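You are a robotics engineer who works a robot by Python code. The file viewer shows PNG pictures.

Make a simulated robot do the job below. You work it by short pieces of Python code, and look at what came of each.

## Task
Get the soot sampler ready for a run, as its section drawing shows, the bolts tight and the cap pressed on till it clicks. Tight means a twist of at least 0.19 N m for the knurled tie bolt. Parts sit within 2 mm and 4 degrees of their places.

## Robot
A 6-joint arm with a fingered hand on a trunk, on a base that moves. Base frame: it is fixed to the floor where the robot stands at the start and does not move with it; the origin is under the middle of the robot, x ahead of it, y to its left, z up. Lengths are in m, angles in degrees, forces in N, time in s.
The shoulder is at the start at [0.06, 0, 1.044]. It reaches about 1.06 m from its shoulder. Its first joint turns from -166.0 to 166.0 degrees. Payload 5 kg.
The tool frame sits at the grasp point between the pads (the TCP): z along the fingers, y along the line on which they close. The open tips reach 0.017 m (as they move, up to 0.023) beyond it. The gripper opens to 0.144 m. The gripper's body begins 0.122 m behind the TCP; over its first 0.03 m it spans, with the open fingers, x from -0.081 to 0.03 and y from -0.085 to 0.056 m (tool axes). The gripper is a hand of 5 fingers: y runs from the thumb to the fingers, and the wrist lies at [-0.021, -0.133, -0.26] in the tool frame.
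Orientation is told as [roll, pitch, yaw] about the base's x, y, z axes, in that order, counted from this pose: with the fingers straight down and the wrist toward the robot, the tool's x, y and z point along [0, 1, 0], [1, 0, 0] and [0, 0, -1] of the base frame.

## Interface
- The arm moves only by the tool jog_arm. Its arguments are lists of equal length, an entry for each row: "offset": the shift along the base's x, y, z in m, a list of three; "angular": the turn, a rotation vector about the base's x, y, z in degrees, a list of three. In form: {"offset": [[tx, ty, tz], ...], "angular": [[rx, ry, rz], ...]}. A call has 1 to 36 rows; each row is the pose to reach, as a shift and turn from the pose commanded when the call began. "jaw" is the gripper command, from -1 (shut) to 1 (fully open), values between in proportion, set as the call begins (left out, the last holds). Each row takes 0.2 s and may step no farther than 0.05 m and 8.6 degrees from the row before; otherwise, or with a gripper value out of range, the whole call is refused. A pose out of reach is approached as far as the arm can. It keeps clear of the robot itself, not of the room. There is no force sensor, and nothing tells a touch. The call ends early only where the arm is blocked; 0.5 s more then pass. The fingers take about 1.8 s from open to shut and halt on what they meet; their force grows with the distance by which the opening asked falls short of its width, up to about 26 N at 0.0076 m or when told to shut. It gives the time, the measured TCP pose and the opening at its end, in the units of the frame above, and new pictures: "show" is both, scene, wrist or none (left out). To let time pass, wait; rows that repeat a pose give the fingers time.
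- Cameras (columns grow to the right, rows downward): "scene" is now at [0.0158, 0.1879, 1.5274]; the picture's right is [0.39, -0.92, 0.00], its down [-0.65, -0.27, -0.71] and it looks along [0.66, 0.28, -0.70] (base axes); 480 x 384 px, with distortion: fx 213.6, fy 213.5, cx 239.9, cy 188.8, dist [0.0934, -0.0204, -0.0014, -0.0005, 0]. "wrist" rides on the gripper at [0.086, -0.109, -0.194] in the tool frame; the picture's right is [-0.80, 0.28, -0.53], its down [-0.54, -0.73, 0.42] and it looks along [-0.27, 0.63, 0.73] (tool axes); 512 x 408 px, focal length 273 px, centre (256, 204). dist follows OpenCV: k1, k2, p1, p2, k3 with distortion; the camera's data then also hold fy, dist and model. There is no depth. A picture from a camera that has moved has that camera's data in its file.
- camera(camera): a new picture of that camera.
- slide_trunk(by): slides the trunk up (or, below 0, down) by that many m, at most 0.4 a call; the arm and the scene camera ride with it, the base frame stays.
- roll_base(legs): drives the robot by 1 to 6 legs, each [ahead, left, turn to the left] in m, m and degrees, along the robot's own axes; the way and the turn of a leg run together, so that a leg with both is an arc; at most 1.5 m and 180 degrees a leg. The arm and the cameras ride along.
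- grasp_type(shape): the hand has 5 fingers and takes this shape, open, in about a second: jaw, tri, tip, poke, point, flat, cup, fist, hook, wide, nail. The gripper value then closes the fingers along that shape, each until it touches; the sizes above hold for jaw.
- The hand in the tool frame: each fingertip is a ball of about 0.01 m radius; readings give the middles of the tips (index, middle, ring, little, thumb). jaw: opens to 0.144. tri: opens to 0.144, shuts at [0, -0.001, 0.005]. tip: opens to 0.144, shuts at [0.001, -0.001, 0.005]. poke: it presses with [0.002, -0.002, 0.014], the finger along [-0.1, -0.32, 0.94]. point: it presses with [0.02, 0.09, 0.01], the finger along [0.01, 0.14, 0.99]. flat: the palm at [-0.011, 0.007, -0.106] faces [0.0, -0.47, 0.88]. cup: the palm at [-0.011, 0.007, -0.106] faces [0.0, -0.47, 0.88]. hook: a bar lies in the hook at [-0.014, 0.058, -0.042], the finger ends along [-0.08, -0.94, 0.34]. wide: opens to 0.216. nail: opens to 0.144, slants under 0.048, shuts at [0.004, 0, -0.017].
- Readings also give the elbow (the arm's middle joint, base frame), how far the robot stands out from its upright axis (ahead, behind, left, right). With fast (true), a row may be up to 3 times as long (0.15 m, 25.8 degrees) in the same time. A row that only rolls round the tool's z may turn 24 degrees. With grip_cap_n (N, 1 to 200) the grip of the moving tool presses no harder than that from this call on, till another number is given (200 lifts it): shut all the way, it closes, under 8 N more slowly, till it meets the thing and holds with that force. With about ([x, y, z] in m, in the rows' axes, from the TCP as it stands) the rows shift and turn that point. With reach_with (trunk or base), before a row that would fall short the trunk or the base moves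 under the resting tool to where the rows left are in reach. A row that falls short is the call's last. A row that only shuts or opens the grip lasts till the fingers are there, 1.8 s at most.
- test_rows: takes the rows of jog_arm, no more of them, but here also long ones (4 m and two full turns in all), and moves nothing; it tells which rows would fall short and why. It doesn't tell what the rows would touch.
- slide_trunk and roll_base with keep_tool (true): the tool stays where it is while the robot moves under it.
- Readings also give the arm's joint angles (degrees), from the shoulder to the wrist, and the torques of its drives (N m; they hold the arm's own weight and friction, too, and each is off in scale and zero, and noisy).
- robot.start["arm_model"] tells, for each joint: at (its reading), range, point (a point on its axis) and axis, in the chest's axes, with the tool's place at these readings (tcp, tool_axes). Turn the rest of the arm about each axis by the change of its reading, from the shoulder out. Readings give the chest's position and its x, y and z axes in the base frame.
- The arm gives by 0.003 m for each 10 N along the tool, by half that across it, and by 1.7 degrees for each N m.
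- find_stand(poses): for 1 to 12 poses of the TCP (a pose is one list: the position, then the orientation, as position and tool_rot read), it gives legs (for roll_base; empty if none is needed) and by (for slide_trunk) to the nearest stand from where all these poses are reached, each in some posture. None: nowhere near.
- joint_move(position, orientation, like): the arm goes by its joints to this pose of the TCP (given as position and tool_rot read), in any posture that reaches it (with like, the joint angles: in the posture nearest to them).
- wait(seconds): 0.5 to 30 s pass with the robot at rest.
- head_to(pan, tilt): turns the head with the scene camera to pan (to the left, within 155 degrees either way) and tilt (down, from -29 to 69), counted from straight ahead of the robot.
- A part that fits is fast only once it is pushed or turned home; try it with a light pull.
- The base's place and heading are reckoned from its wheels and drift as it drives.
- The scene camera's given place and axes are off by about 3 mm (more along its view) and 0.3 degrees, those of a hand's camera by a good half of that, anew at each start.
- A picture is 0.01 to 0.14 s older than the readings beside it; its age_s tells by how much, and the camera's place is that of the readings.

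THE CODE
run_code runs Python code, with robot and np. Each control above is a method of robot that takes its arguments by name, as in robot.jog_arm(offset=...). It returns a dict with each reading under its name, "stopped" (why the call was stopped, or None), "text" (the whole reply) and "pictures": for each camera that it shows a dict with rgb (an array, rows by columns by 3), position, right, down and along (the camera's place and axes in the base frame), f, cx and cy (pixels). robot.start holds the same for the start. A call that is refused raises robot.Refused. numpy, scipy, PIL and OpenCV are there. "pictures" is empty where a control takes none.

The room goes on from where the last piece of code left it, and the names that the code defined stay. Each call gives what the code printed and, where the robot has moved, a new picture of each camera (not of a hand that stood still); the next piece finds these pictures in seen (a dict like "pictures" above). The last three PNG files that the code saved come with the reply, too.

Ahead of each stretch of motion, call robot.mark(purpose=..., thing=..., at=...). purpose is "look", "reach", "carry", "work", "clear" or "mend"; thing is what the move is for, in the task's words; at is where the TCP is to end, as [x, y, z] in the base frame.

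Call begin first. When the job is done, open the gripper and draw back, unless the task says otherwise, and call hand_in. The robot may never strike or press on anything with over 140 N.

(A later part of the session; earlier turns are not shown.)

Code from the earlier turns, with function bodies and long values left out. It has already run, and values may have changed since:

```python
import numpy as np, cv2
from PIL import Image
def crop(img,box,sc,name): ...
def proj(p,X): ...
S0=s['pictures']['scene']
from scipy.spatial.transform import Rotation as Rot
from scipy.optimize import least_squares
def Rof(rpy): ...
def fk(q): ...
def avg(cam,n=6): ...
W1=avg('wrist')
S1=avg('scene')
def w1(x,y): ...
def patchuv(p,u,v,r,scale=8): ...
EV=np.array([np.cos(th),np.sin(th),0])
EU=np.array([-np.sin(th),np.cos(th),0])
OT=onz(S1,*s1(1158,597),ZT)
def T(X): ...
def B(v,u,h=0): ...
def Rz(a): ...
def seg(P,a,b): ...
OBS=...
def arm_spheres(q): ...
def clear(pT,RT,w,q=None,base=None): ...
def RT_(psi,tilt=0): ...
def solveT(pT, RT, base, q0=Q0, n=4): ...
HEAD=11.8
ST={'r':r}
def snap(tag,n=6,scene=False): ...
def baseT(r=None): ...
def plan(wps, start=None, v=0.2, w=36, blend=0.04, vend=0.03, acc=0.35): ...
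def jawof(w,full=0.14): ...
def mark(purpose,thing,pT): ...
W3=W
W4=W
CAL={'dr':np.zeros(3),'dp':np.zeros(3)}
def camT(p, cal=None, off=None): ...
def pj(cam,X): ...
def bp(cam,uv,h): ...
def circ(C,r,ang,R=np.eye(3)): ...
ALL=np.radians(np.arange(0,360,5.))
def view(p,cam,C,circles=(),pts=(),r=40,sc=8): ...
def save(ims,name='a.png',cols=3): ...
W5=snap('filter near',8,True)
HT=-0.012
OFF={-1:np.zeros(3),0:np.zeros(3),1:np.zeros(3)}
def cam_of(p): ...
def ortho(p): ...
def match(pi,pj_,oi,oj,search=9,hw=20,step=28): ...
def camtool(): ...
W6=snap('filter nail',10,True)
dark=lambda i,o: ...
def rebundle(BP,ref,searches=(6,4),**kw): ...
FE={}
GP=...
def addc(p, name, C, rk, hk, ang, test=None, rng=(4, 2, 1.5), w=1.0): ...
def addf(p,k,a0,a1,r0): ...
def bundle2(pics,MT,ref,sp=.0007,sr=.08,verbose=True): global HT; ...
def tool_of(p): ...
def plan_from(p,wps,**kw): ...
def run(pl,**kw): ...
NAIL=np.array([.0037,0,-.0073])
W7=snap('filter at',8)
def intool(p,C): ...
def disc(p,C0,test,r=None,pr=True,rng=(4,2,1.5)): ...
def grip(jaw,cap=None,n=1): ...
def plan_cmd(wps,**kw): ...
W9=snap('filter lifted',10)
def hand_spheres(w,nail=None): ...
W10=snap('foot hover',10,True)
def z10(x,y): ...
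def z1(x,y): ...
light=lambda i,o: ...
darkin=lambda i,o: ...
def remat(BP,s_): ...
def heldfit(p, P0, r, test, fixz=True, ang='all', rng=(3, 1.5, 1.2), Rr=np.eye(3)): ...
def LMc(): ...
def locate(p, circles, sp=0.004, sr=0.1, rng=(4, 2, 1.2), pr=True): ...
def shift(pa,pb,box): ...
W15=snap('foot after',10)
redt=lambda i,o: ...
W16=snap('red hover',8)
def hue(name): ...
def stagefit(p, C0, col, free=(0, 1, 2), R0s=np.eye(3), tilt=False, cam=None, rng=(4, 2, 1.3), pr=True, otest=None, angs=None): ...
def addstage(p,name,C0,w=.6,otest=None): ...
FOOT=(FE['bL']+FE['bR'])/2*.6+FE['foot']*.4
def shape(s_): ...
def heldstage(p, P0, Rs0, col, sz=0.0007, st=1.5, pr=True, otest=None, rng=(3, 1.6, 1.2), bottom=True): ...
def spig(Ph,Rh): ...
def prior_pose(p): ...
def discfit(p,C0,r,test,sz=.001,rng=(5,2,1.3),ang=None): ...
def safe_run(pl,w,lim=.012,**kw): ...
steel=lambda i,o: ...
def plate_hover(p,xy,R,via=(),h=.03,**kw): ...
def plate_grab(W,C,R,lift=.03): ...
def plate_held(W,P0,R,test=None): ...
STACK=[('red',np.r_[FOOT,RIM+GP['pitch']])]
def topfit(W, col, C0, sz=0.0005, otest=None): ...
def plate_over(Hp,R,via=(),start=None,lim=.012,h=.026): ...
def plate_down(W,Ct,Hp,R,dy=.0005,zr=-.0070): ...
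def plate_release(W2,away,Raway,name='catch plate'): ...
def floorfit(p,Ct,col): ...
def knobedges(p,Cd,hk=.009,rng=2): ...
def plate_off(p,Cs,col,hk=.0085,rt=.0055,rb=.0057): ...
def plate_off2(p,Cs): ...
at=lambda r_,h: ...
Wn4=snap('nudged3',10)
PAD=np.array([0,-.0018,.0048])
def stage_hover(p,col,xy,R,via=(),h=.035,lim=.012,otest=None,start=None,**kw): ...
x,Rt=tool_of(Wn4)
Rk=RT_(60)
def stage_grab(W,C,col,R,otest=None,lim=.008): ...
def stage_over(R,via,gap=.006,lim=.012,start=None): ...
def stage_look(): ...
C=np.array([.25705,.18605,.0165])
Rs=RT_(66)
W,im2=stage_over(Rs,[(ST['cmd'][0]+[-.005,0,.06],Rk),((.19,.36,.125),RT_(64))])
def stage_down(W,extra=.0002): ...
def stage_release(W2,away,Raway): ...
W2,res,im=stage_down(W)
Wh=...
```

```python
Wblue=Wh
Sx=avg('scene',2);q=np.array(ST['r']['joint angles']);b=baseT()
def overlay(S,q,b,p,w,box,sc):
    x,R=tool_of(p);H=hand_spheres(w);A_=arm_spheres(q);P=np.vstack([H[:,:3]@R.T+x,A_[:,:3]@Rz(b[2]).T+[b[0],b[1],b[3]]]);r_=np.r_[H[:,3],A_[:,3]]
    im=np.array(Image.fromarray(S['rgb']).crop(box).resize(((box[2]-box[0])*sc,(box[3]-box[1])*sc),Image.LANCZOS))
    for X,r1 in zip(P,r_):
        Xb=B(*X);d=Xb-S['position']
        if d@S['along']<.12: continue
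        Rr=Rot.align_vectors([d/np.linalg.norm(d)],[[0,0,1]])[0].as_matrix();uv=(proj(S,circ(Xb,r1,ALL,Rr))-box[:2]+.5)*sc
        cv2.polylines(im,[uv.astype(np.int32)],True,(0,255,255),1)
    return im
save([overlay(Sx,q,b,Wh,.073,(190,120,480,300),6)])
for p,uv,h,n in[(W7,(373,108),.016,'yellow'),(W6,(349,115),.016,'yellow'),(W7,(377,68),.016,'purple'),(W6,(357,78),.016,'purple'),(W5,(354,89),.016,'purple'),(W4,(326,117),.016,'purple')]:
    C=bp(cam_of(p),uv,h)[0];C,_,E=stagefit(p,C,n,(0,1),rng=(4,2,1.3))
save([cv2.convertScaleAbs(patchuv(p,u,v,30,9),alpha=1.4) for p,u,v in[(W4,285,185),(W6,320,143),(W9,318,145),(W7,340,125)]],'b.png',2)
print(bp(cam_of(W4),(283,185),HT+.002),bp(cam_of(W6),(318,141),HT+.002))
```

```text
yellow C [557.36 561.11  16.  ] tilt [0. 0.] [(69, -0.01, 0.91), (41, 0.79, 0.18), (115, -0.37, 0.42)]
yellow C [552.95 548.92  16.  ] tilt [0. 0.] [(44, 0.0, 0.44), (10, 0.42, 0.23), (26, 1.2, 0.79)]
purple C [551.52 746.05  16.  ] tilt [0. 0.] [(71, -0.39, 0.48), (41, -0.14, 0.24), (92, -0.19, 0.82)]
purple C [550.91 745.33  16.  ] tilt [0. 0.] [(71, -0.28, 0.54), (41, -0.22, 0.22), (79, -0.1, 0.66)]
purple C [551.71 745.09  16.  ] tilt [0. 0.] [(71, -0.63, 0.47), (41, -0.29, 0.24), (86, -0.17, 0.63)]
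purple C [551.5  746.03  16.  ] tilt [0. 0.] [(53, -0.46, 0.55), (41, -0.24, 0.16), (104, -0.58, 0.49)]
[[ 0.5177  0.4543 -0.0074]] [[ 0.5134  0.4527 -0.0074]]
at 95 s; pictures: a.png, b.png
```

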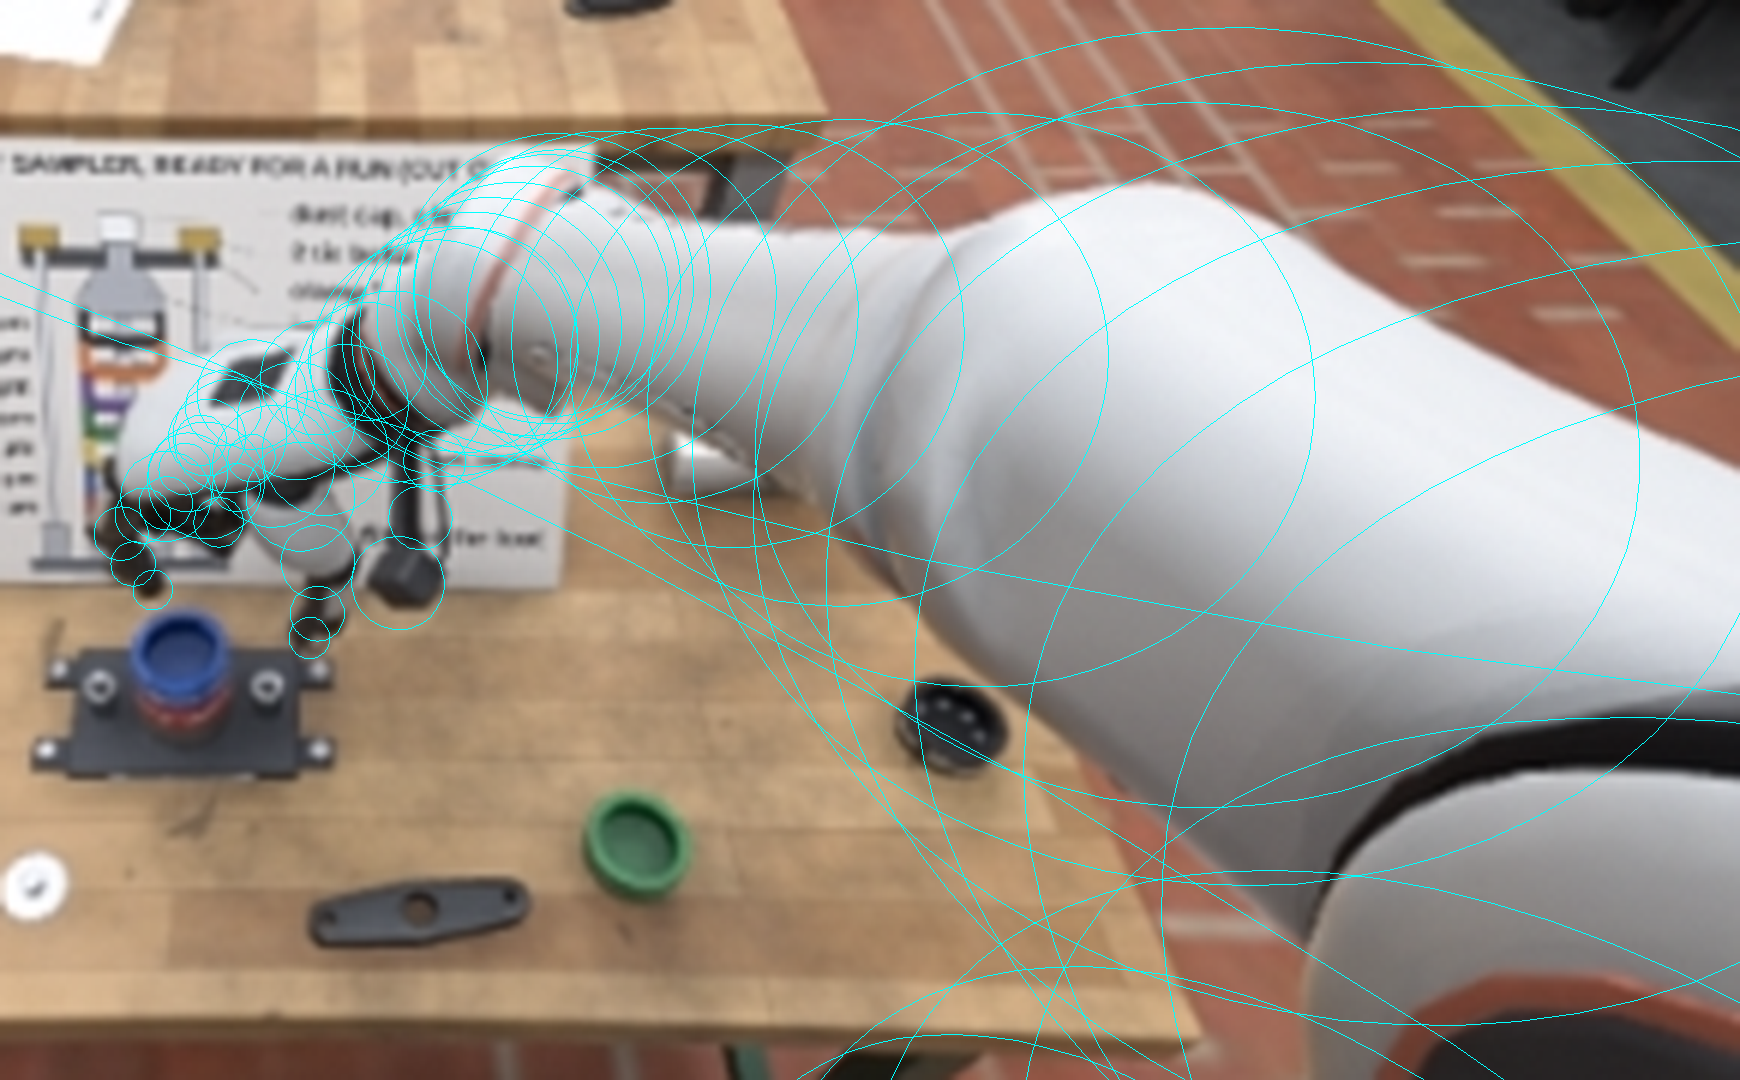

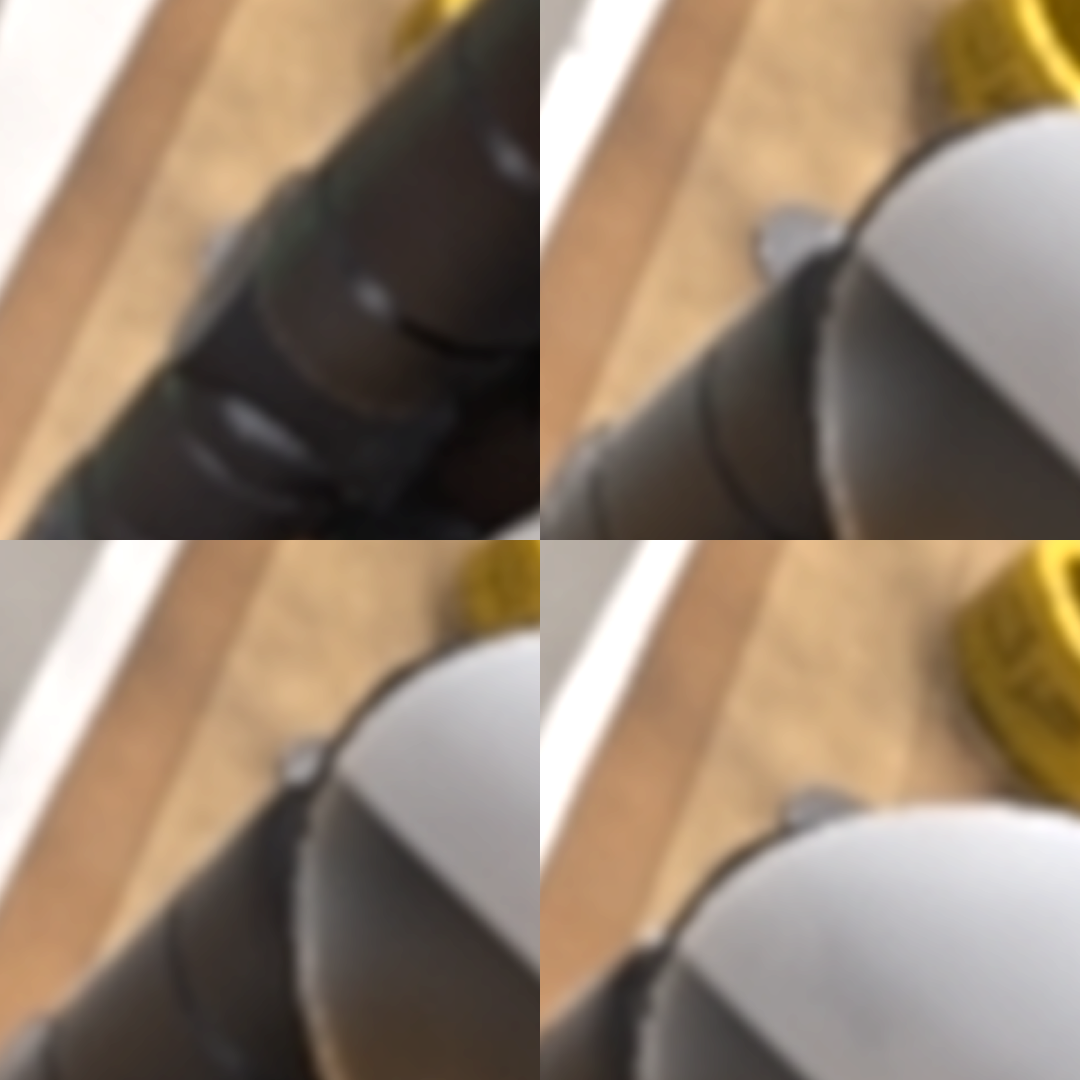

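```python
FE.update(yellow=np.array([.556,.555]),purple=np.array([.5515,.7455]),pG=np.array([.528,.44]))
def arm_spheres(q):
    _,_,pts=fk(q);L=[]
    for a,b,r0,r1 in[(pts[1],pts[3],.075,.075),(pts[3],pts[4],.07,.06),(pts[4],pts[5],.058,.052),(pts[5],pts[6],.052,.048)]:
        for t in np.linspace(0,1,9): L.append((*(a+t*(b-a)),r0+t*(r1-r0)))
    return np.array(L)
QN=np.array([0,50,0,60,-40,90,120.]);QP=np.array([0,50,0,60,10,90,-150.])
for nm,pt,w,sh in[('yellow',(.556,.555,.012),.074,'tip'),('pG',(.528,.44,-.009),.022,'nail'),('purple',(.5515,.7455,.012),.074,'tip')]:
  ST['shape']=sh
  for bv,bu,bz in[(-.238,.30,.25),(-.238,.30,.38),(-.238,.48,.38),(-.238,.62,.25),(-.238,.62,.38),(-.238,.72,.38)]:
    L=[]
    for psi in(-100,-85,-70,-45,80,95):
        q,e=solveT(np.array(pt),RT_(psi),(bv,bu,0,bz),QN if psi<0 else QP,2);L.append('%d: el%.0f %s%.3f'%(psi,q[3],'!' if e>.05 else '',clear(np.array(pt),RT_(psi),w,q,(bv,bu,0,bz))['board']))
    print(nm,bu,bz,' | '.join(L))
ST['shape']='tip'
```

```text
yellow 0.3 0.25 -100: el12 !-0.028 | -85: el12 !-0.033 | -70: el19 -0.031 | -45: el57 -0.026 | 80: el42 -0.001 | 95: el12 !-0.028
yellow 0.3 0.38 -100: el12 !-0.014 | -85: el12 !-0.020 | -70: el12 !-0.024 | -45: el54 -0.025 | 80: el37 0.014 | 95: el12 !-0.006
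yellow 0.48 0.38 -100: el12 !-0.009 | -85: el43 0.008 | -70: el59 -0.001 | -45: el75 -0.025 | 80: el41 0.018 | 95: el12 !-0.004
yellow 0.62 0.25 -100: el43 0.001 | -85: el59 0.003 | -70: el70 -0.005 | -45: el83 -0.025 | 80: el29 -0.014 | 95: el12 !-0.030
yellow 0.62 0.38 -100: el38 0.017 | -85: el56 0.014 | -70: el67 0.001 | -45: el81 -0.025 | 80: el19 -0.003 | 95: el12 !-0.005
yellow 0.72 0.38 -100: el40 0.019 | -85: el56 0.014 | -70: el68 0.001 | -45: el79 -0.025 | 80: el12 !-0.013 | 95: el12 !-0.006
pG 0.3 0.25 -100: el28 -0.035 | -85: el50 -0.031 | -70: el64 -0.039 | -45: el80 -0.053 | 80: el59 -0.014 | 95: el43 -0.015
pG 0.3 0.38 -100: el12 !-0.032 | -85: el44 -0.022 | -70: el59 -0.034 | -45: el77 -0.053 | 80: el54 0.001 | 95: el36 0.001
pG 0.48 0.38 -100: el50 -0.001 | -85: el63 -0.012 | -70: el74 -0.031 | -45: el86 -0.053 | 80: el45 -0.007 | 95: el12 !-0.027
pG 0.62 0.25 -100: el57 -0.014 | -85: el69 -0.023 | -70: el78 -0.036 | -45: el88 -0.053 | 80: el12 !-0.050 | 95: el12 !-0.043
pG 0.62 0.38 -100: el52 0.000 | -85: el65 -0.012 | -70: el74 -0.030 | -45: el85 -0.053 | 80: el12 !-0.034 | 95: el12 !-0.027
pG 0.72 0.38 -100: el46 -0.004 | -85: el60 -0.014 | -70: el69 -0.032 | -45: el78 -0.053 | 80: el12 !-0.035 | 95: el12 !-0.028
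purple 0.3 0.25 -100: el12 !0.008 | -85: el12 !0.015 | -70: el12 !0.021 | -45: el12 !0.024 | 80: el12 !-0.036 | 95: el12 !-0.036
purple 0.3 0.38 -100: el12 !0.000 | -85: el12 !0.007 | -70: el12 !0.013 | -45: el12 !0.018 | 80: el12 !-0.019 | 95: el12 !-0.018
purple 0.48 0.38 -100: el12 !0.050 | -85: el12 !0.057 | -70: el12 !0.059 | -45: el53 0.055 | 80: el39 0.013 | 95: el12 !-0.007
purple 0.62 0.25 -100: el12 !0.067 | -85: el41 0.084 | -70: el57 0.085 | -45: el75 0.060 | 80: el49 0.003 | 95: el25 -0.013
purple 0.62 0.38 -100: el12 !0.077 | -85: el36 0.093 | -70: el54 0.090 | -45: el73 0.060 | 80: el45 0.019 | 95: el12 !-0.004
purple 0.72 0.38 -100: el31 0.107 | -85: el51 0.103 | -70: el65 0.090 | -45: el79 0.060 | 80: el41 0.015 | 95: el12 !-0.005
at 95 s; pictures: none, as the robot has not moved
```

```python
def triT(*obs):
    A=np.zeros((3,3));b_=np.zeros(3);L=[]
    for p,u,v in obs:
        c=cam_of(p);d=c[1]@[(u-256)/272.6,(v-204)/272.6,1];d/=np.linalg.norm(d);M=np.eye(3)-np.outer(d,d);A+=M;b_+=M@c[0];L.append((c[0],M))
    x=np.linalg.solve(A,b_);return x,np.round([np.linalg.norm(M@(x-o))*1e3 for o,M in L],1)
print('top right',triT((W3,*w1(606,373)),(W4,*w1(779,249))),'bottom right',triT((W3,*w1(323,751)),(W4,*w1(302,416))),'foot back',triT((W4,*w1(570,596)),(W5,*w1(646,518))),'foot back left',triT((W4,*w1(737,288)),(W5,*w1(803,206))))
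import itertools
def RT3(psi,tilt,pitch): return Rof([0,0,psi])@Rot.from_euler('yx',[tilt,pitch],degrees=True).as_matrix()
for nm,pt,w,sh,off in[('yellow',(.556,.555,.0075),.074,'tip',PAD),('pG',(.528,.44,-.0017),.022,'nail',NAIL)]:
  ST['shape']=sh;res=[]
  for bu,psi,tilt in itertools.chain(itertools.product((.55,.65),(-112,-102,-92,-82),(-15,-8,0,8)),itertools.product((.30,.42),(70,80,90),(-8,0,8,15))):
    R=RT3(psi,tilt,0);pT=np.array(pt)-R@off;base=(-.232,bu,0,.385)
    q,e=solveT(pT,R,base,QN if psi<0 else QP,2)
    if e<.05 and q[3]>25: res.append((clear(pT,R,w,q,base)['board'],bu,psi,tilt,round(q[3]),round(q[6])))
  print(nm,sorted(res)[::-1][:6])
ST['shape']='tip'
```

```text
top right (array([0.4253, 0.278 , 0.2548]), array([0.2, 0.2])) bottom right (array([ 0.2749,  0.2793, -0.0025]), array([0.1, 0.1])) foot back (array([ 0.4666,  0.2799, -0.0095]), array([0.3, 0.3])) foot back left (array([0.4687, 0.6773, 0.0021]), array([1.4, 1.4]))
yellow [(0.022, 0.65, -82, -8, 45, 76), (0.022, 0.65, -102, 0, 40, 91), (0.022, 0.42, 90, -8, 52, -136), (0.022, 0.42, 80, 0, 45, -121), (0.021, 0.65, -92, 0, 52, 92), (0.018, 0.42, 70, 8, 38, -109)]
pG [(0.006, 0.55, -112, 0, 43, 98), (0.006, 0.3, 90, 0, 44, -131), (0.005, 0.65, -112, 0, 41, 93), (0.005, 0.55, -92, -8, 49, 83), (0.004, 0.65, -92, -8, 47, 79), (0.004, 0.55, -82, -15, 45, 70)]
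at 95 s; pictures: none, as the robot has not moved
```

```python
mark('look','floor beside the table',tool_of(Wblue)[0])
r=robot.head_to(pan=-85,tilt=58);Sf=r['pictures']['scene']
def floormap(S):
    V,U=np.meshgrid(np.arange(1.2,-1.2,-.004),np.arange(.8,-1.4,-.004),indexing='ij');P=OT+V.reshape(-1,1)*EV+U.reshape(-1,1)*EU;P[:,2]=0
    uv=proj(S,P);d=P-S['position'];ok=(d@S['along'])/np.linalg.norm(d,axis=1)>.55;uv[~ok]=-10;uv=uv.reshape(*V.shape,2).astype(np.float32);im=cv2.remap(S['rgb'],uv[...,0],uv[...,1],cv2.INTER_LINEAR)
    f=lambda v,u:(int((.8-u)/.004),int((1.2-v)/.004))
    for v,u in[(-.238,.3),(-.37,.04),(-.247,-.257),(.05,-.38),(.37,-.34)]: cv2.circle(im,f(v,u),80,(0,255,255),1)
    cv2.rectangle(im,f(0,0),f(.625,.8),(255,255,0),1);return im
save([floormap(Sf),floormap(S0),floormap(S1)])
```

```text
at 97 s; pictures: scene, wrist, a.png
```

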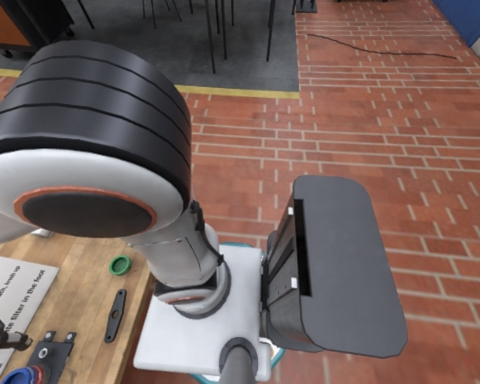

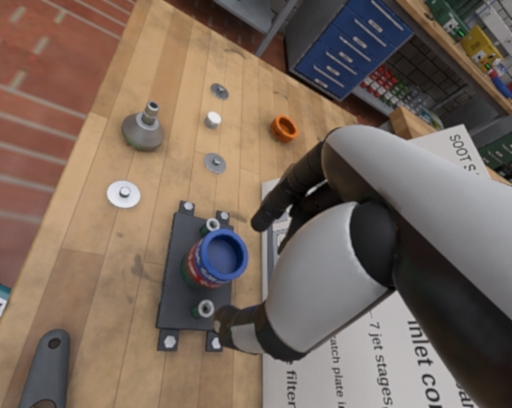

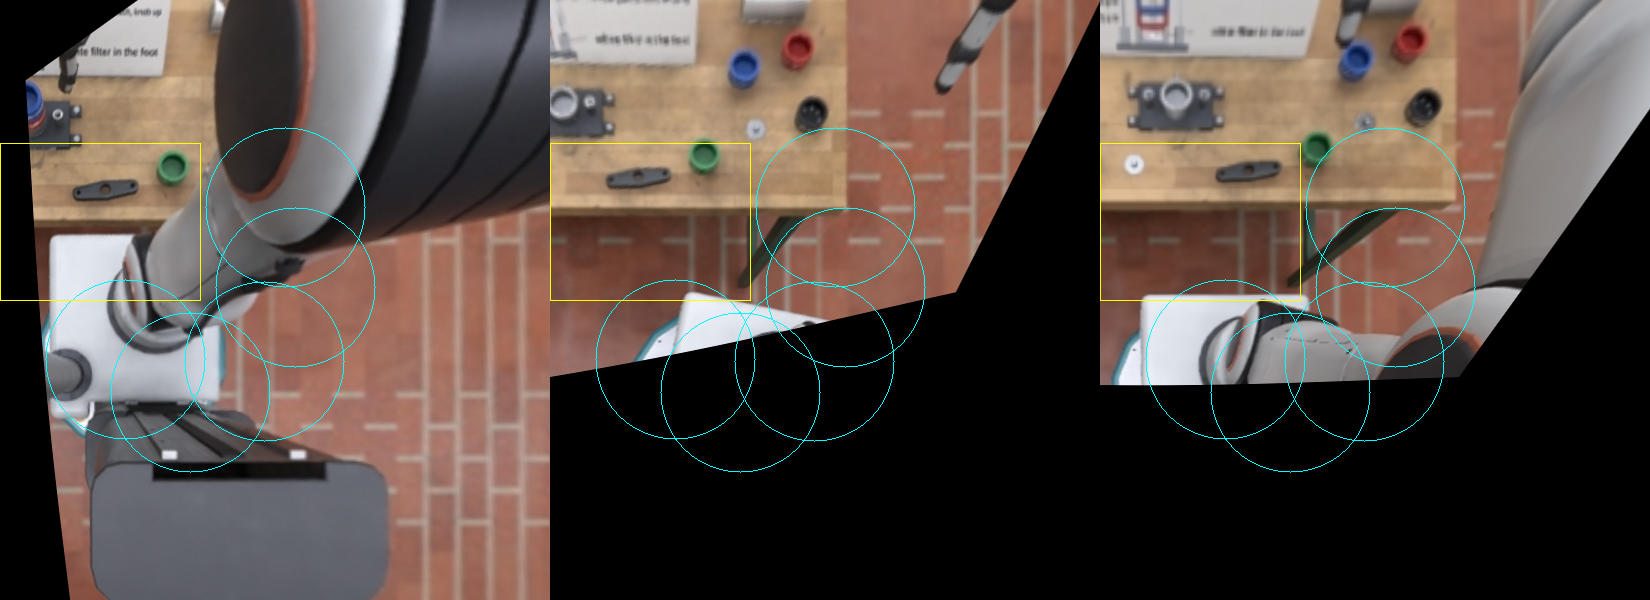

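```python
def dboard(P):
    d=seg(P*[1,0,1],(.275,0,-.005),(.425,0,.255));du=np.maximum(np.maximum(.278-P[:,1],P[:,1]-.704),0);return np.hypot(d,du)-.003
OBS['board']=dboard
print('rib',triT((W4,*w1(606,496)),(W5,*w1(681,412))),'rib2',triT((W4,*w1(708,319)),(W5,*w1(774,236))),'ribtop',bp(cam_of(W4),w1(668,294),.2))
OBS['ribs']=lambda P:np.minimum(*[np.hypot(seg(P*[1,0,1],(.465,0,-.01),(.41,0,.225)),np.maximum(np.abs(P[:,1]-u)-.01,0)) for u in(.345,.635)])
OBS['stack']=lambda P:seg(P,(*FOOT,0),(*FOOT,STACK[-1][1][2]-.02))-.036
for base in[(.33,-.335,90,.251),(.38,-.335,90,.251),(.38,-.335,90,.32)]:
  for nm,pt,w,sh in[('pG',(.528,.44,-.009),.022,'nail'),('yellow',(.556,.555,.012),.074,'tip'),('stack',(.18,.528,.09),.074,'tip'),('stackhi',(.18,.528,.17),.074,'tip'),('pD',(.07,.609,-.009),.022,'nail')]:
    ST['shape']=sh;L=[]
    for psi in(80,95,110,125):
        q,e=solveT(np.array(pt),RT_(psi),base,np.array([0,50,0,60,0,70,-30.]),2);c=clear(np.array(pt),RT_(psi),w,q,base);c.pop('stack');k=min(c,key=c.get);L.append('%d: el%.0f q6 %.0f %s%s %.3f'%(psi,q[3],q[5],'!' if e>.05 else '',k,c[k]))
    print(base[0],base[3],nm,' | '.join(L))
ST['shape']='tip'
```

```text
rib (array([ 0.4563,  0.3648, -0.0082]), array([0.2, 0.2])) rib2 (array([ 0.4594,  0.6176, -0.0074]), array([1.2, 1.2])) ribtop [[0.405  0.2996 0.2   ]]
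0.33 0.251 pG 80: el86 q6 17 ribs -0.013 | 95: el82 q6 28 ribs 0.017 | 110: el76 q6 41 ribs 0.054 | 125: el66 q6 57 ribs 0.088
0.33 0.251 yellow 80: el48 q6 38 board 0.023 | 95: el39 q6 48 board 0.047 | 110: el12 q6 70 !bolt2 0.016 | 125: el12 q6 75 !bolt2 0.022
0.33 0.251 stack 80: el63 q6 43 board 0.083 | 95: el64 q6 37 board 0.089 | 110: el61 q6 40 board 0.094 | 125: el54 q6 50 board 0.090
0.33 0.251 stackhi 80: el57 q6 53 board 0.123 | 95: el58 q6 48 board 0.128 | 110: el55 q6 50 board 0.134 | 125: el48 q6 60 board 0.130
0.33 0.251 pD 80: el12 q6 57 !bolt2 0.081 | 95: el12 q6 53 !bolt2 0.068 | 110: el12 q6 51 !bolt2 0.053 | 125: el12 q6 53 !bolt2 0.040
0.38 0.251 pG 80: el90 q6 14 ribs -0.013 | 95: el86 q6 23 ribs 0.017 | 110: el81 q6 37 ribs 0.054 | 125: el72 q6 51 ribs 0.088
0.38 0.251 yellow 80: el54 q6 35 board 0.023 | 95: el48 q6 42 board 0.047 | 110: el35 q6 57 ribs 0.068 | 125: el12 q6 76 !bolt2 0.047
0.38 0.251 stack 80: el58 q6 46 board 0.083 | 95: el60 q6 39 board 0.089 | 110: el58 q6 40 board 0.094 | 125: el52 q6 49 board 0.090
0.38 0.251 stackhi 80: el52 q6 56 board 0.123 | 95: el54 q6 50 board 0.128 | 110: el52 q6 51 board 0.134 | 125: el45 q6 60 board 0.130
0.38 0.251 pD 80: el12 q6 56 !bolt2 0.054 | 95: el12 q6 51 !bolt2 0.040 | 110: el12 q6 48 !bolt2 0.026 | 125: el12 q6 49 !bolt2 0.013
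0.38 0.32 pG 80: el89 q6 7 ribs -0.013 | 95: el85 q6 19 ribs 0.017 | 110: el80 q6 33 ribs 0.054 | 125: el71 q6 47 ribs 0.088
0.38 0.32 yellow 80: el53 q6 29 board 0.023 | 95: el47 q6 37 board 0.047 | 110: el34 q6 52 ribs 0.068 | 125: el12 q6 71 !ribs 0.058
0.38 0.32 stack 80: el61 q6 39 board 0.083 | 95: el63 q6 32 board 0.089 | 110: el61 q6 33 board 0.094 | 125: el55 q6 42 board 0.090
0.38 0.32 stackhi 80: el58 q6 48 board 0.123 | 95: el60 q6 41 board 0.128 | 110: el58 q6 42 board 0.134 | 125: el51 q6 50 board 0.130
0.38 0.32 pD 80: el12 q6 50 !bolt2 0.066 | 95: el12 q6 44 !bolt2 0.055 | 110: el12 q6 42 !bolt2 0.043 | 125: el12 q6 43 !bolt2 0.031
at 97 s; pictures: none, as the robot has not moved
```

```python
OBS['ribs']=lambda P:np.minimum(*[np.hypot(seg(P*[1,0,1],(.458,0,-.01),(.39,0,.19)),np.maximum(np.abs(P[:,1]-u)-.004,0)) for u in(.365,.618)])
del OBS['stack']
def legto(a,b_):
    # one leg (constant twist) from pose a to pose b: (v,u,heading)
    t=np.radians(b_[2]-a[2]);d=Rz(-a[2]-np.degrees(t)/2)@np.array([b_[0]-a[0],b_[1]-a[1],0]);k=1 if abs(t)<1e-6 else (t/2)/np.sin(t/2)
    return [float(d[0]*k),float(d[1]*k),float(np.degrees(t))]
def drive(poses):
    a=baseT()[:3];L=[]
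    for b_ in poses: L.append(legto(a,b_));a=b_
    print(np.round(L,3));r=robot.roll_base(legs=L);ST['r']=r;ST['stand']+=1;OFF[ST['stand']]=np.zeros(3)
    print('rolled',r['stopped'],r['clock'],np.array(baseT()));return r
mark('reach','catch plate behind the drawing',(.528,.44,-.009))
robot.head_to(pan=-5,tilt=45)
r=drive([(-.365,.04,0),(.05,-.375,90),(.38,-.34,90)])
Wz=snap('side stand',8,True);print(tool_of(Wz));crop(ST['s']['rgb'],(100,80,400,320),4,'a.png')
```

```text
[[-0.125 -0.259 -0.135]
 [-0.    -0.652 90.   ]
 [ 0.035 -0.33   0.   ]]
rolled None 106.3 [ 0.3887 -0.3535 89.7369  0.2515]
(array([0.1928, 0.0578, 0.1364]), array([[-0.3452, -0.9385,  0.0005],
       [-0.9385,  0.3452, -0.0033],
       [ 0.003 , -0.0016, -1.    ]]))
at 106 s; pictures: scene, wrist, a.png
```

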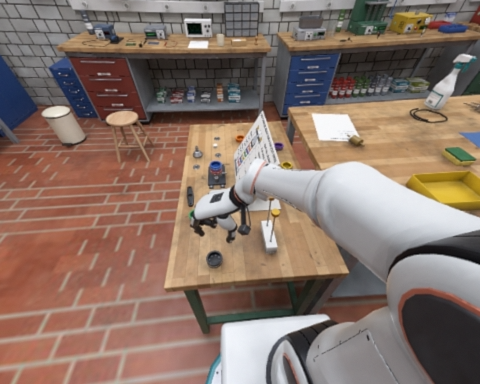

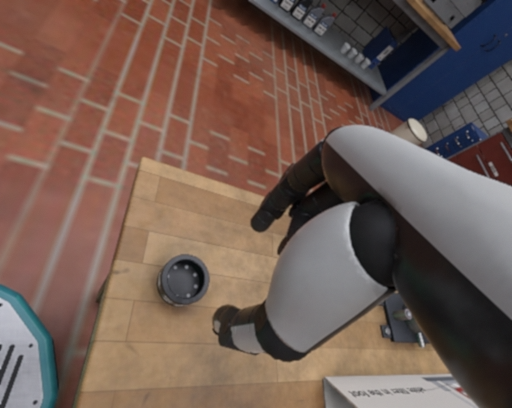

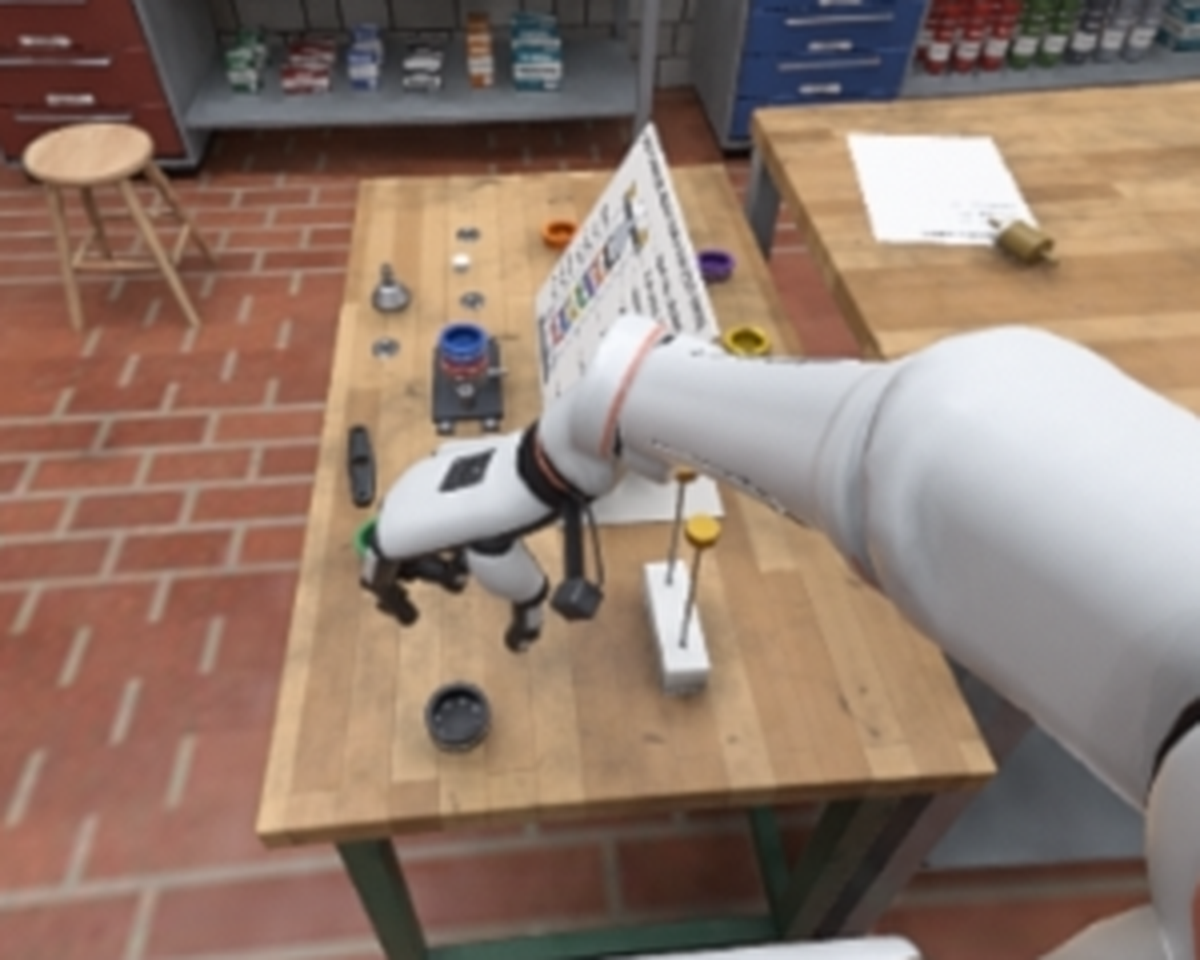

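```python
def applyoff(x,o): c=np.array([0,.4,0]);return Rz(np.degrees(o[2]))@(np.array(x)-c)+c+[o[0],o[1],0]
def baseT(r=None):
    r=r or ST['r'];o=OFF[ST['stand']];c=applyoff(T(r['chest position']),o);ax=r['chest axes'][0]
    return (c[0],c[1],np.degrees(np.arctan2(ax[1],ax[0])+o[2])-HEAD,c[2])
def rows(pl):
    (p0,R0_),L=pl;Rh=Rz(HEAD-np.degrees(OFF[ST['stand']][2]))
    return [(Rh@(p-p0)).tolist() for p,R in L],[(Rh@Rot.from_matrix(R@R0_.T).as_rotvec(degrees=True)).tolist() for p,R in L]
def mark(purpose,thing,pT):
    o=OFF[ST['stand']];c=np.array([0,.4,0]);x=Rz(-np.degrees(o[2]))@(np.array(pT)-c-[o[0],o[1],0])+c
    robot.mark(purpose=purpose,thing=thing,at=[round(float(z),4) for z in B(*x)])
REF=[W1,W3,W4,W5,W10,W15,W16];REFO={}
def register(p,searches=(14,5)):
    st=p['stand'];p.pop('fix',None)
    for s_ in searches:
        o=ortho(p);A=[];L=[];Bq=[]
        for q in REF:
            if id(q) not in REFO: REFO[id(q)]=ortho(q)
            m=match(q,p,REFO[id(q)],o,s_)
            if len(m): A.append(bp(cam_of(q),m[:,:2],HT));Bq.append(m[:,2:4]);L.append(m[:,4:].reshape(-1,2,2)*3)
        if not A: print('no matches');return
        A=np.vstack(A);Bq=np.vstack(Bq);L=np.vstack(L);o0=OFF[st].copy()
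        def f(x):
            c=camT(p,CAL,x[:3]*1e-3);c=(c[0]+[0,0,x[3]*1e-3],c[1]);return np.r_[np.einsum('nij,nj->ni',L,(bp(c,Bq,HT)-A)[:,:2]*1e3).ravel(),(x[:3]-o0*1e3)/8,x[3]/.8]
        R_=least_squares(f,np.r_[o0*1e3,0],loss='cauchy',f_scale=1.5);OFF[st]=R_.x[:3]*1e-3
    print('offset mm,mrad,dz',R_.x.round(2),'n',len(A),'mad %.2f'%np.median(np.abs(R_.fun)),'sd',np.sqrt(np.diag(np.linalg.inv(R_.jac.T@R_.jac))).round(1))
blk=lambda i,o:(i[0]-i[2])<10 and (o[0]-o[2])>20
print('black',bp(cam_of(Wz),(183.5,277.5),HT+.0263),FE['black'],'corner',bp(cam_of(Wz),(141.5,157),HT),'board',bp(cam_of(Wz),(324,377),HT+.004))
register(Wz)
print('black',bp(cam_of(Wz),(183.5,277.5),HT+.0263),'corner',bp(cam_of(Wz),(141.5,157),HT),'board',bp(cam_of(Wz),(324,377),HT+.004),baseT())
```

```text
black [[0.1808 0.0414 0.0169]] [0.1692 0.0572] corner [[ 0.0153 -0.0311 -0.0094]] board [[ 0.2872  0.2682 -0.0054]]
offset mm,mrad,dz [-13.74  11.46   6.09  -0.72] n 5 mad 0.18 sd [0.1 0.3 0.4 0.2]
black [[0.1692 0.054  0.0169]] corner [[ 0.0042 -0.0196 -0.0094]] board [[ 0.2743  0.2814 -0.0054]] (np.float64(0.3795021884776263), np.float64(-0.3396546160381121), np.float64(90.0860660268509), np.float64(0.25150000000000017))
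at 106 s; pictures: none, as the robot has not moved
```

```python
shape('nail');Rp=RT_(112)
g=np.r_[FE['pG'],HT+.0078]-Rp@NAIL;mark('reach','catch plate',g)
pl=plan_from(Wz,[((.24,.09,.25),RT_(145)),((.40,.15,.28),RT_(125)),((.54,.26,.22),RT_(114)),(g+[0.005,-.01,.09],Rp),(g+[0,0,.05],Rp)],v=.22,blend=.06);safe_run(pl,.06,.02,jaw=jawof(.022))
W=snap('plate hover',8);register(W,(6,4));crop(W['rgb'],(100,120,380,400),3,'a.png')
```

```text
shape nail None 107.2 [[-0.0002, 0.0806, 0.0039], [-0.0126, -0.0051, -0.0675], [-0.0356, -0.0099, -0.0793], [-0.052, -0.0114, -0.088], [-0.0007, -0.0819, 0.0029]]
rows 20 ikerr 0.00 maxdq 6 q_end [ 20.  44.   0.  77.  30.  43. -82.] elbow max 136 q6 min 43 q7 -103..-81 {'bolt1': 0.038, 'bolt2': 0.033, 'board': 0.025}
stopped None t 112.4 at [0.532  0.4414 0.0401] err mm [ 0.6  0.1 -0.9] deg [0.14 0.26 0.04] w 0.0234 q [20.4, 43.7, 0.0, 77.6, 31.2, 43.3, -83.3]
no matches
at 112 s; pictures: scene, wrist, a.png
```

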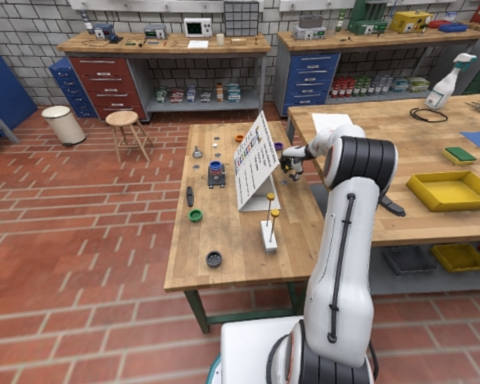

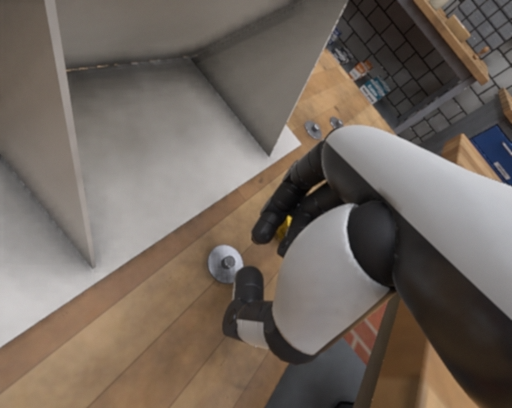

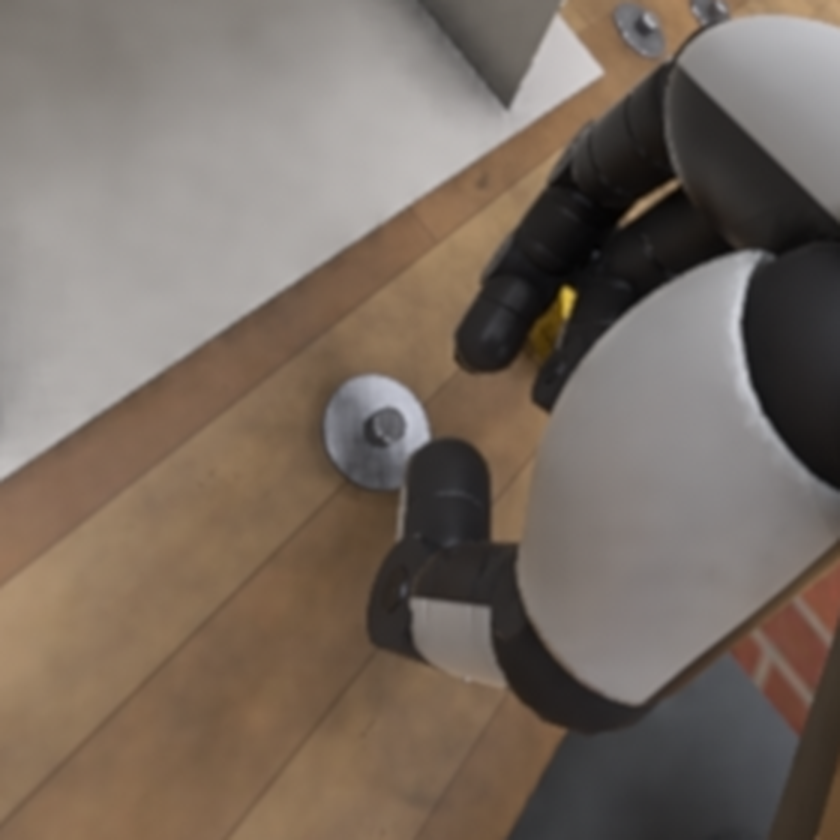

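```python
prior_pose(W);C0=bp(cam_of(W),(225.5,264),HT+GP['h_pl'])[0];C,e=discfit(W,C0,GP['r_pl'],steel);im0=view(W,cam_of(W),C,[(C+[0,0,.009],.006)],[e],r=40,sc=7)
print('others',bp(cam_of(W),(313,130),HT+.003),bp(cam_of(W),(336,123),HT+.003))
Wa,Pa=plate_grab(W,C,Rp)
Wb=snap('plate gripped',8);Pb,e=plate_held(Wb,Pa+[0,-.001,0],Rp)
Hp=np.array([Pa[0]+.0001,-.0025,Pa[2]])
save([im0,view(Wa,camtool(),Pa,[(Pa,.0196)],r=40,sc=7),view(Wb,camtool(),Pa,[(Hp,.0196)],r=40,sc=7)])
```

```text
disc [524.46 452.16  -6.46] dz 0.45 59 med 0.08 mad 0.10
others [[ 0.4637  0.754  -0.0064]] [[ 0.4779  0.8415 -0.0064]]
rows 5 ikerr 0.00 maxdq 1 q_end [ 19.  49.   0.  75.  34.  40. -84.] elbow max 77 q6 min 40 q7 -84..-83 {'board': 0.051}
stopped None t 113.9 at [ 0.5268  0.4545 -0.0086] err mm [-0.7 -0.2 -0.1] deg [-0.23 -0.23  0.09] w 0.0234 q [19.4, 49.5, 0.0, 74.9, 33.8, 40.0, -84.3]
disc [524.17 452.13  -6.37] dz 0.21 41 med 0.10 mad 0.28
disc in tool [ 3.2746 -1.2252 -2.2056] planned [ 3.7 -1.2 -2. ]
grip None 115.4 0.0038 [0.0052, 0.0096, -0.0164] [-0.0114, -0.0062, -0.0727] [0.0033, -0.0159, -0.0174]
held plate [ 3.71 -2.7  -2.21] 44 mad 0.09
at 115 s; pictures: scene, wrist, a.png
```

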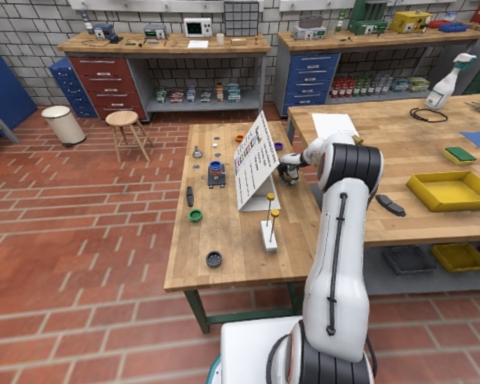

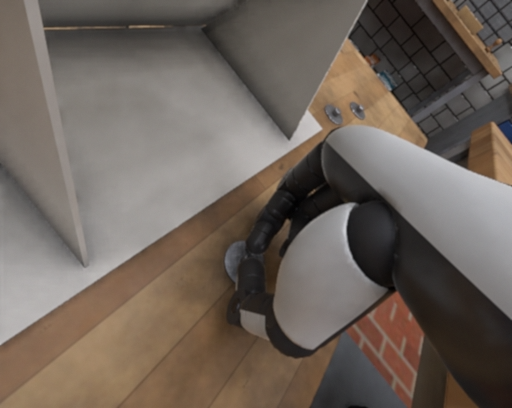

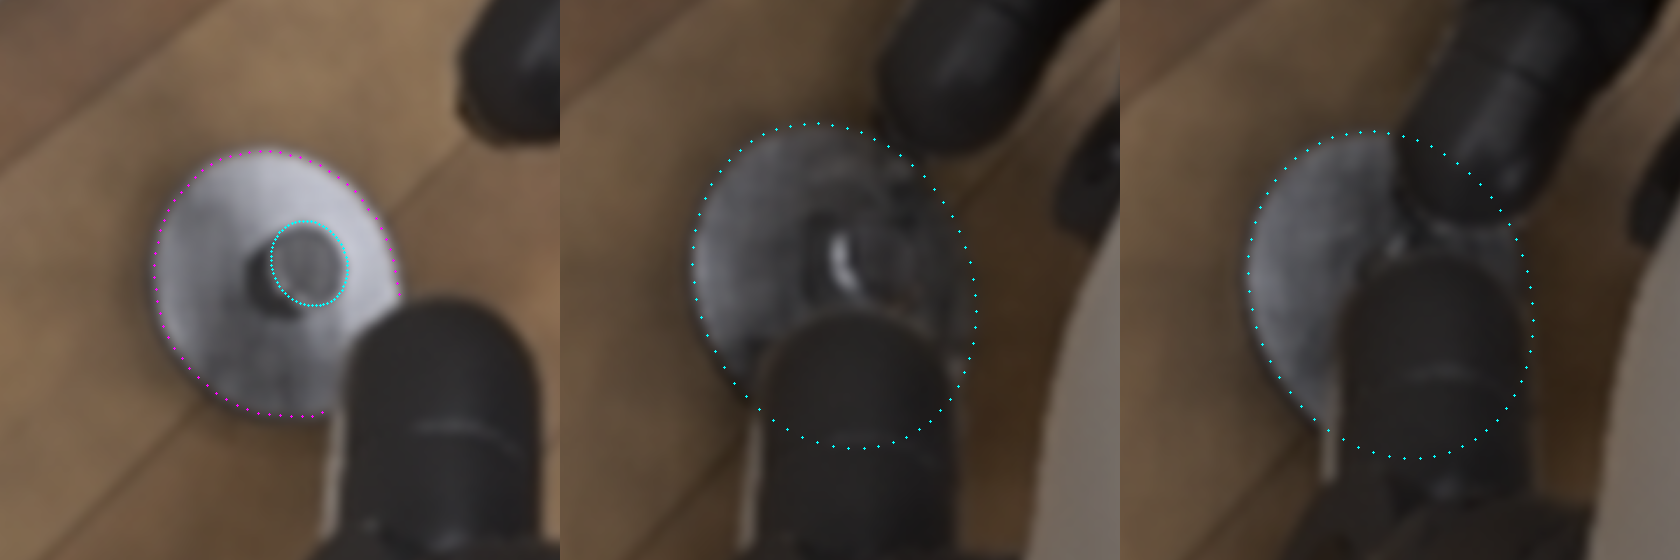

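```python
def refix(W):
    # move a picture's position correction into the stand offset
    OFF[W['stand']][:2]+=W['fix'][:2];d=W['fix'][:2].copy();W['fix'][:2]=0;return d
def plate_over(Hp,R,via=(),start=None,lim=.012,h=.026,sp=.004,**kw):
    col,Ct=STACK[-1];hov=Ct+[0,0,h]-R@Hp;mark('carry','catch plate',hov-[0,0,h+.0047])
    pl=plan(list(via)+[(hov+[0,0,.035],R),(hov,R)],start=start or ST['cmd'],v=.22,blend=.05);safe_run(pl,.012,lim,**kw)
    return plate_look(Hp,sp)
def plate_look(Hp,sp=.004):
    col,Ct=STACK[-1];W=snap('plate over',10);El=locate(W,LMc(),sp=sp,rng=(6,2.5,1.2));C,E=topfit(W,col,Ct,otest=blk if col=='black' else None)
    x,R=tool_of(W);save([view(W,cam_of(W),C,[(C,GP['ro']),(x+R@Hp,.0196)]+[(c[1],c[2]) for c in El],E,r=70,sc=6)]);return W,C
Rs=RT_(100);c=ST['cmd'][0]
W,Ct=plate_over(Hp,Rs,via=[(c+[0,0,.03],Rp),((.545,.43,.20),Rp),((.52,.42,.31),RT_(110)),((.36,.43,.31),RT_(104)),((.20,.50,.22),Rs)],h=.032,lim=.02,sp=.006)
```

```text
rows 22 ikerr 0.00 maxdq 8 q_end [-13.  50.   0.  58. -13.  41.  -6.] elbow max 75 q6 min 41 q7 -83..-6 {'board': 0.048}
stopped None t 120.2 at [0.1827 0.5315 0.099 ] err mm [ 0.1  0.5 -0.6] deg [-0.38 -0.42  0.17] w 0.0033 q [-12.6, 50.1, 0.0, 57.6, -13.9, 41.5, -6.3]
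fix [-0.78 -2.18  0.46 -0.7   0.39  1.45] [(39, 0.13), (72, 0.09), (72, 0.19), (72, 0.09), (72, 0.23)]
top blue rel mm [0.19 0.01 0.01] [(30, 0.19, 0.36), (15, -0.02, 0.31), (59, -0.13, 0.29)]
at 120 s; pictures: scene, wrist, a.png
```

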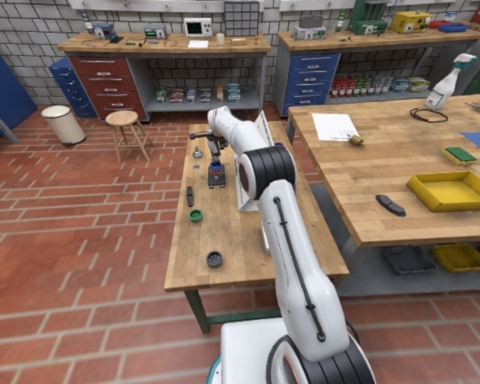

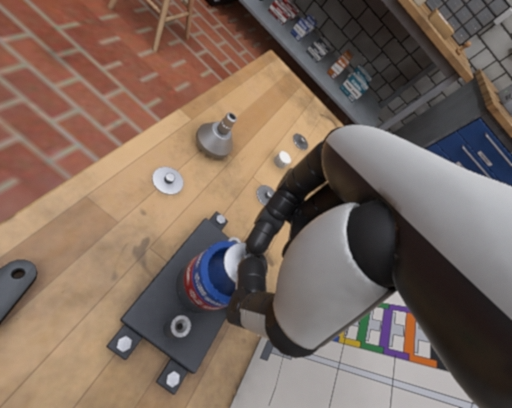

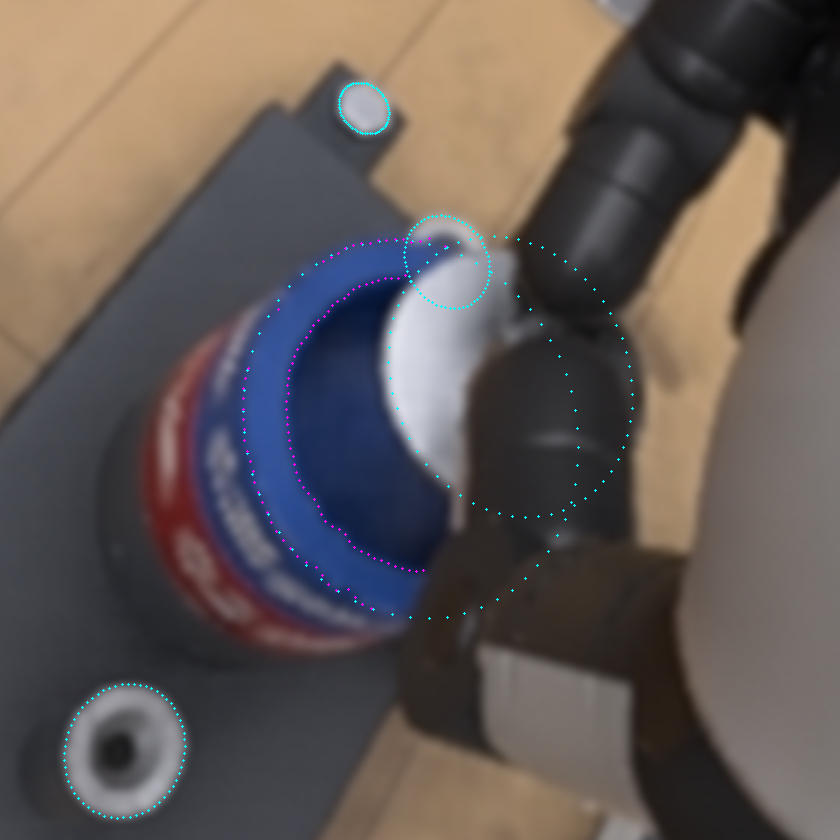

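```python
refix(W)
ct=camtool();ims=[]
for p in(Wb,W):
    im=view(p,ct,Pa,[(Hp,.0196)],r=32,sc=14);ims.append((255*(im/255.)**.7).astype(np.uint8))
save(ims);print(ST['r']['fingertips'],pj(ct,Pa))
```

```text
[[0.0051, 0.0116, -0.0153], [-0.0113, -0.0042, -0.0781], [-0.0354, -0.0075, -0.0887], [-0.0515, -0.0093, -0.0958], [0.003, -0.0146, -0.018]] [[246.1513 261.3693]]
at 120 s; pictures: a.png
```

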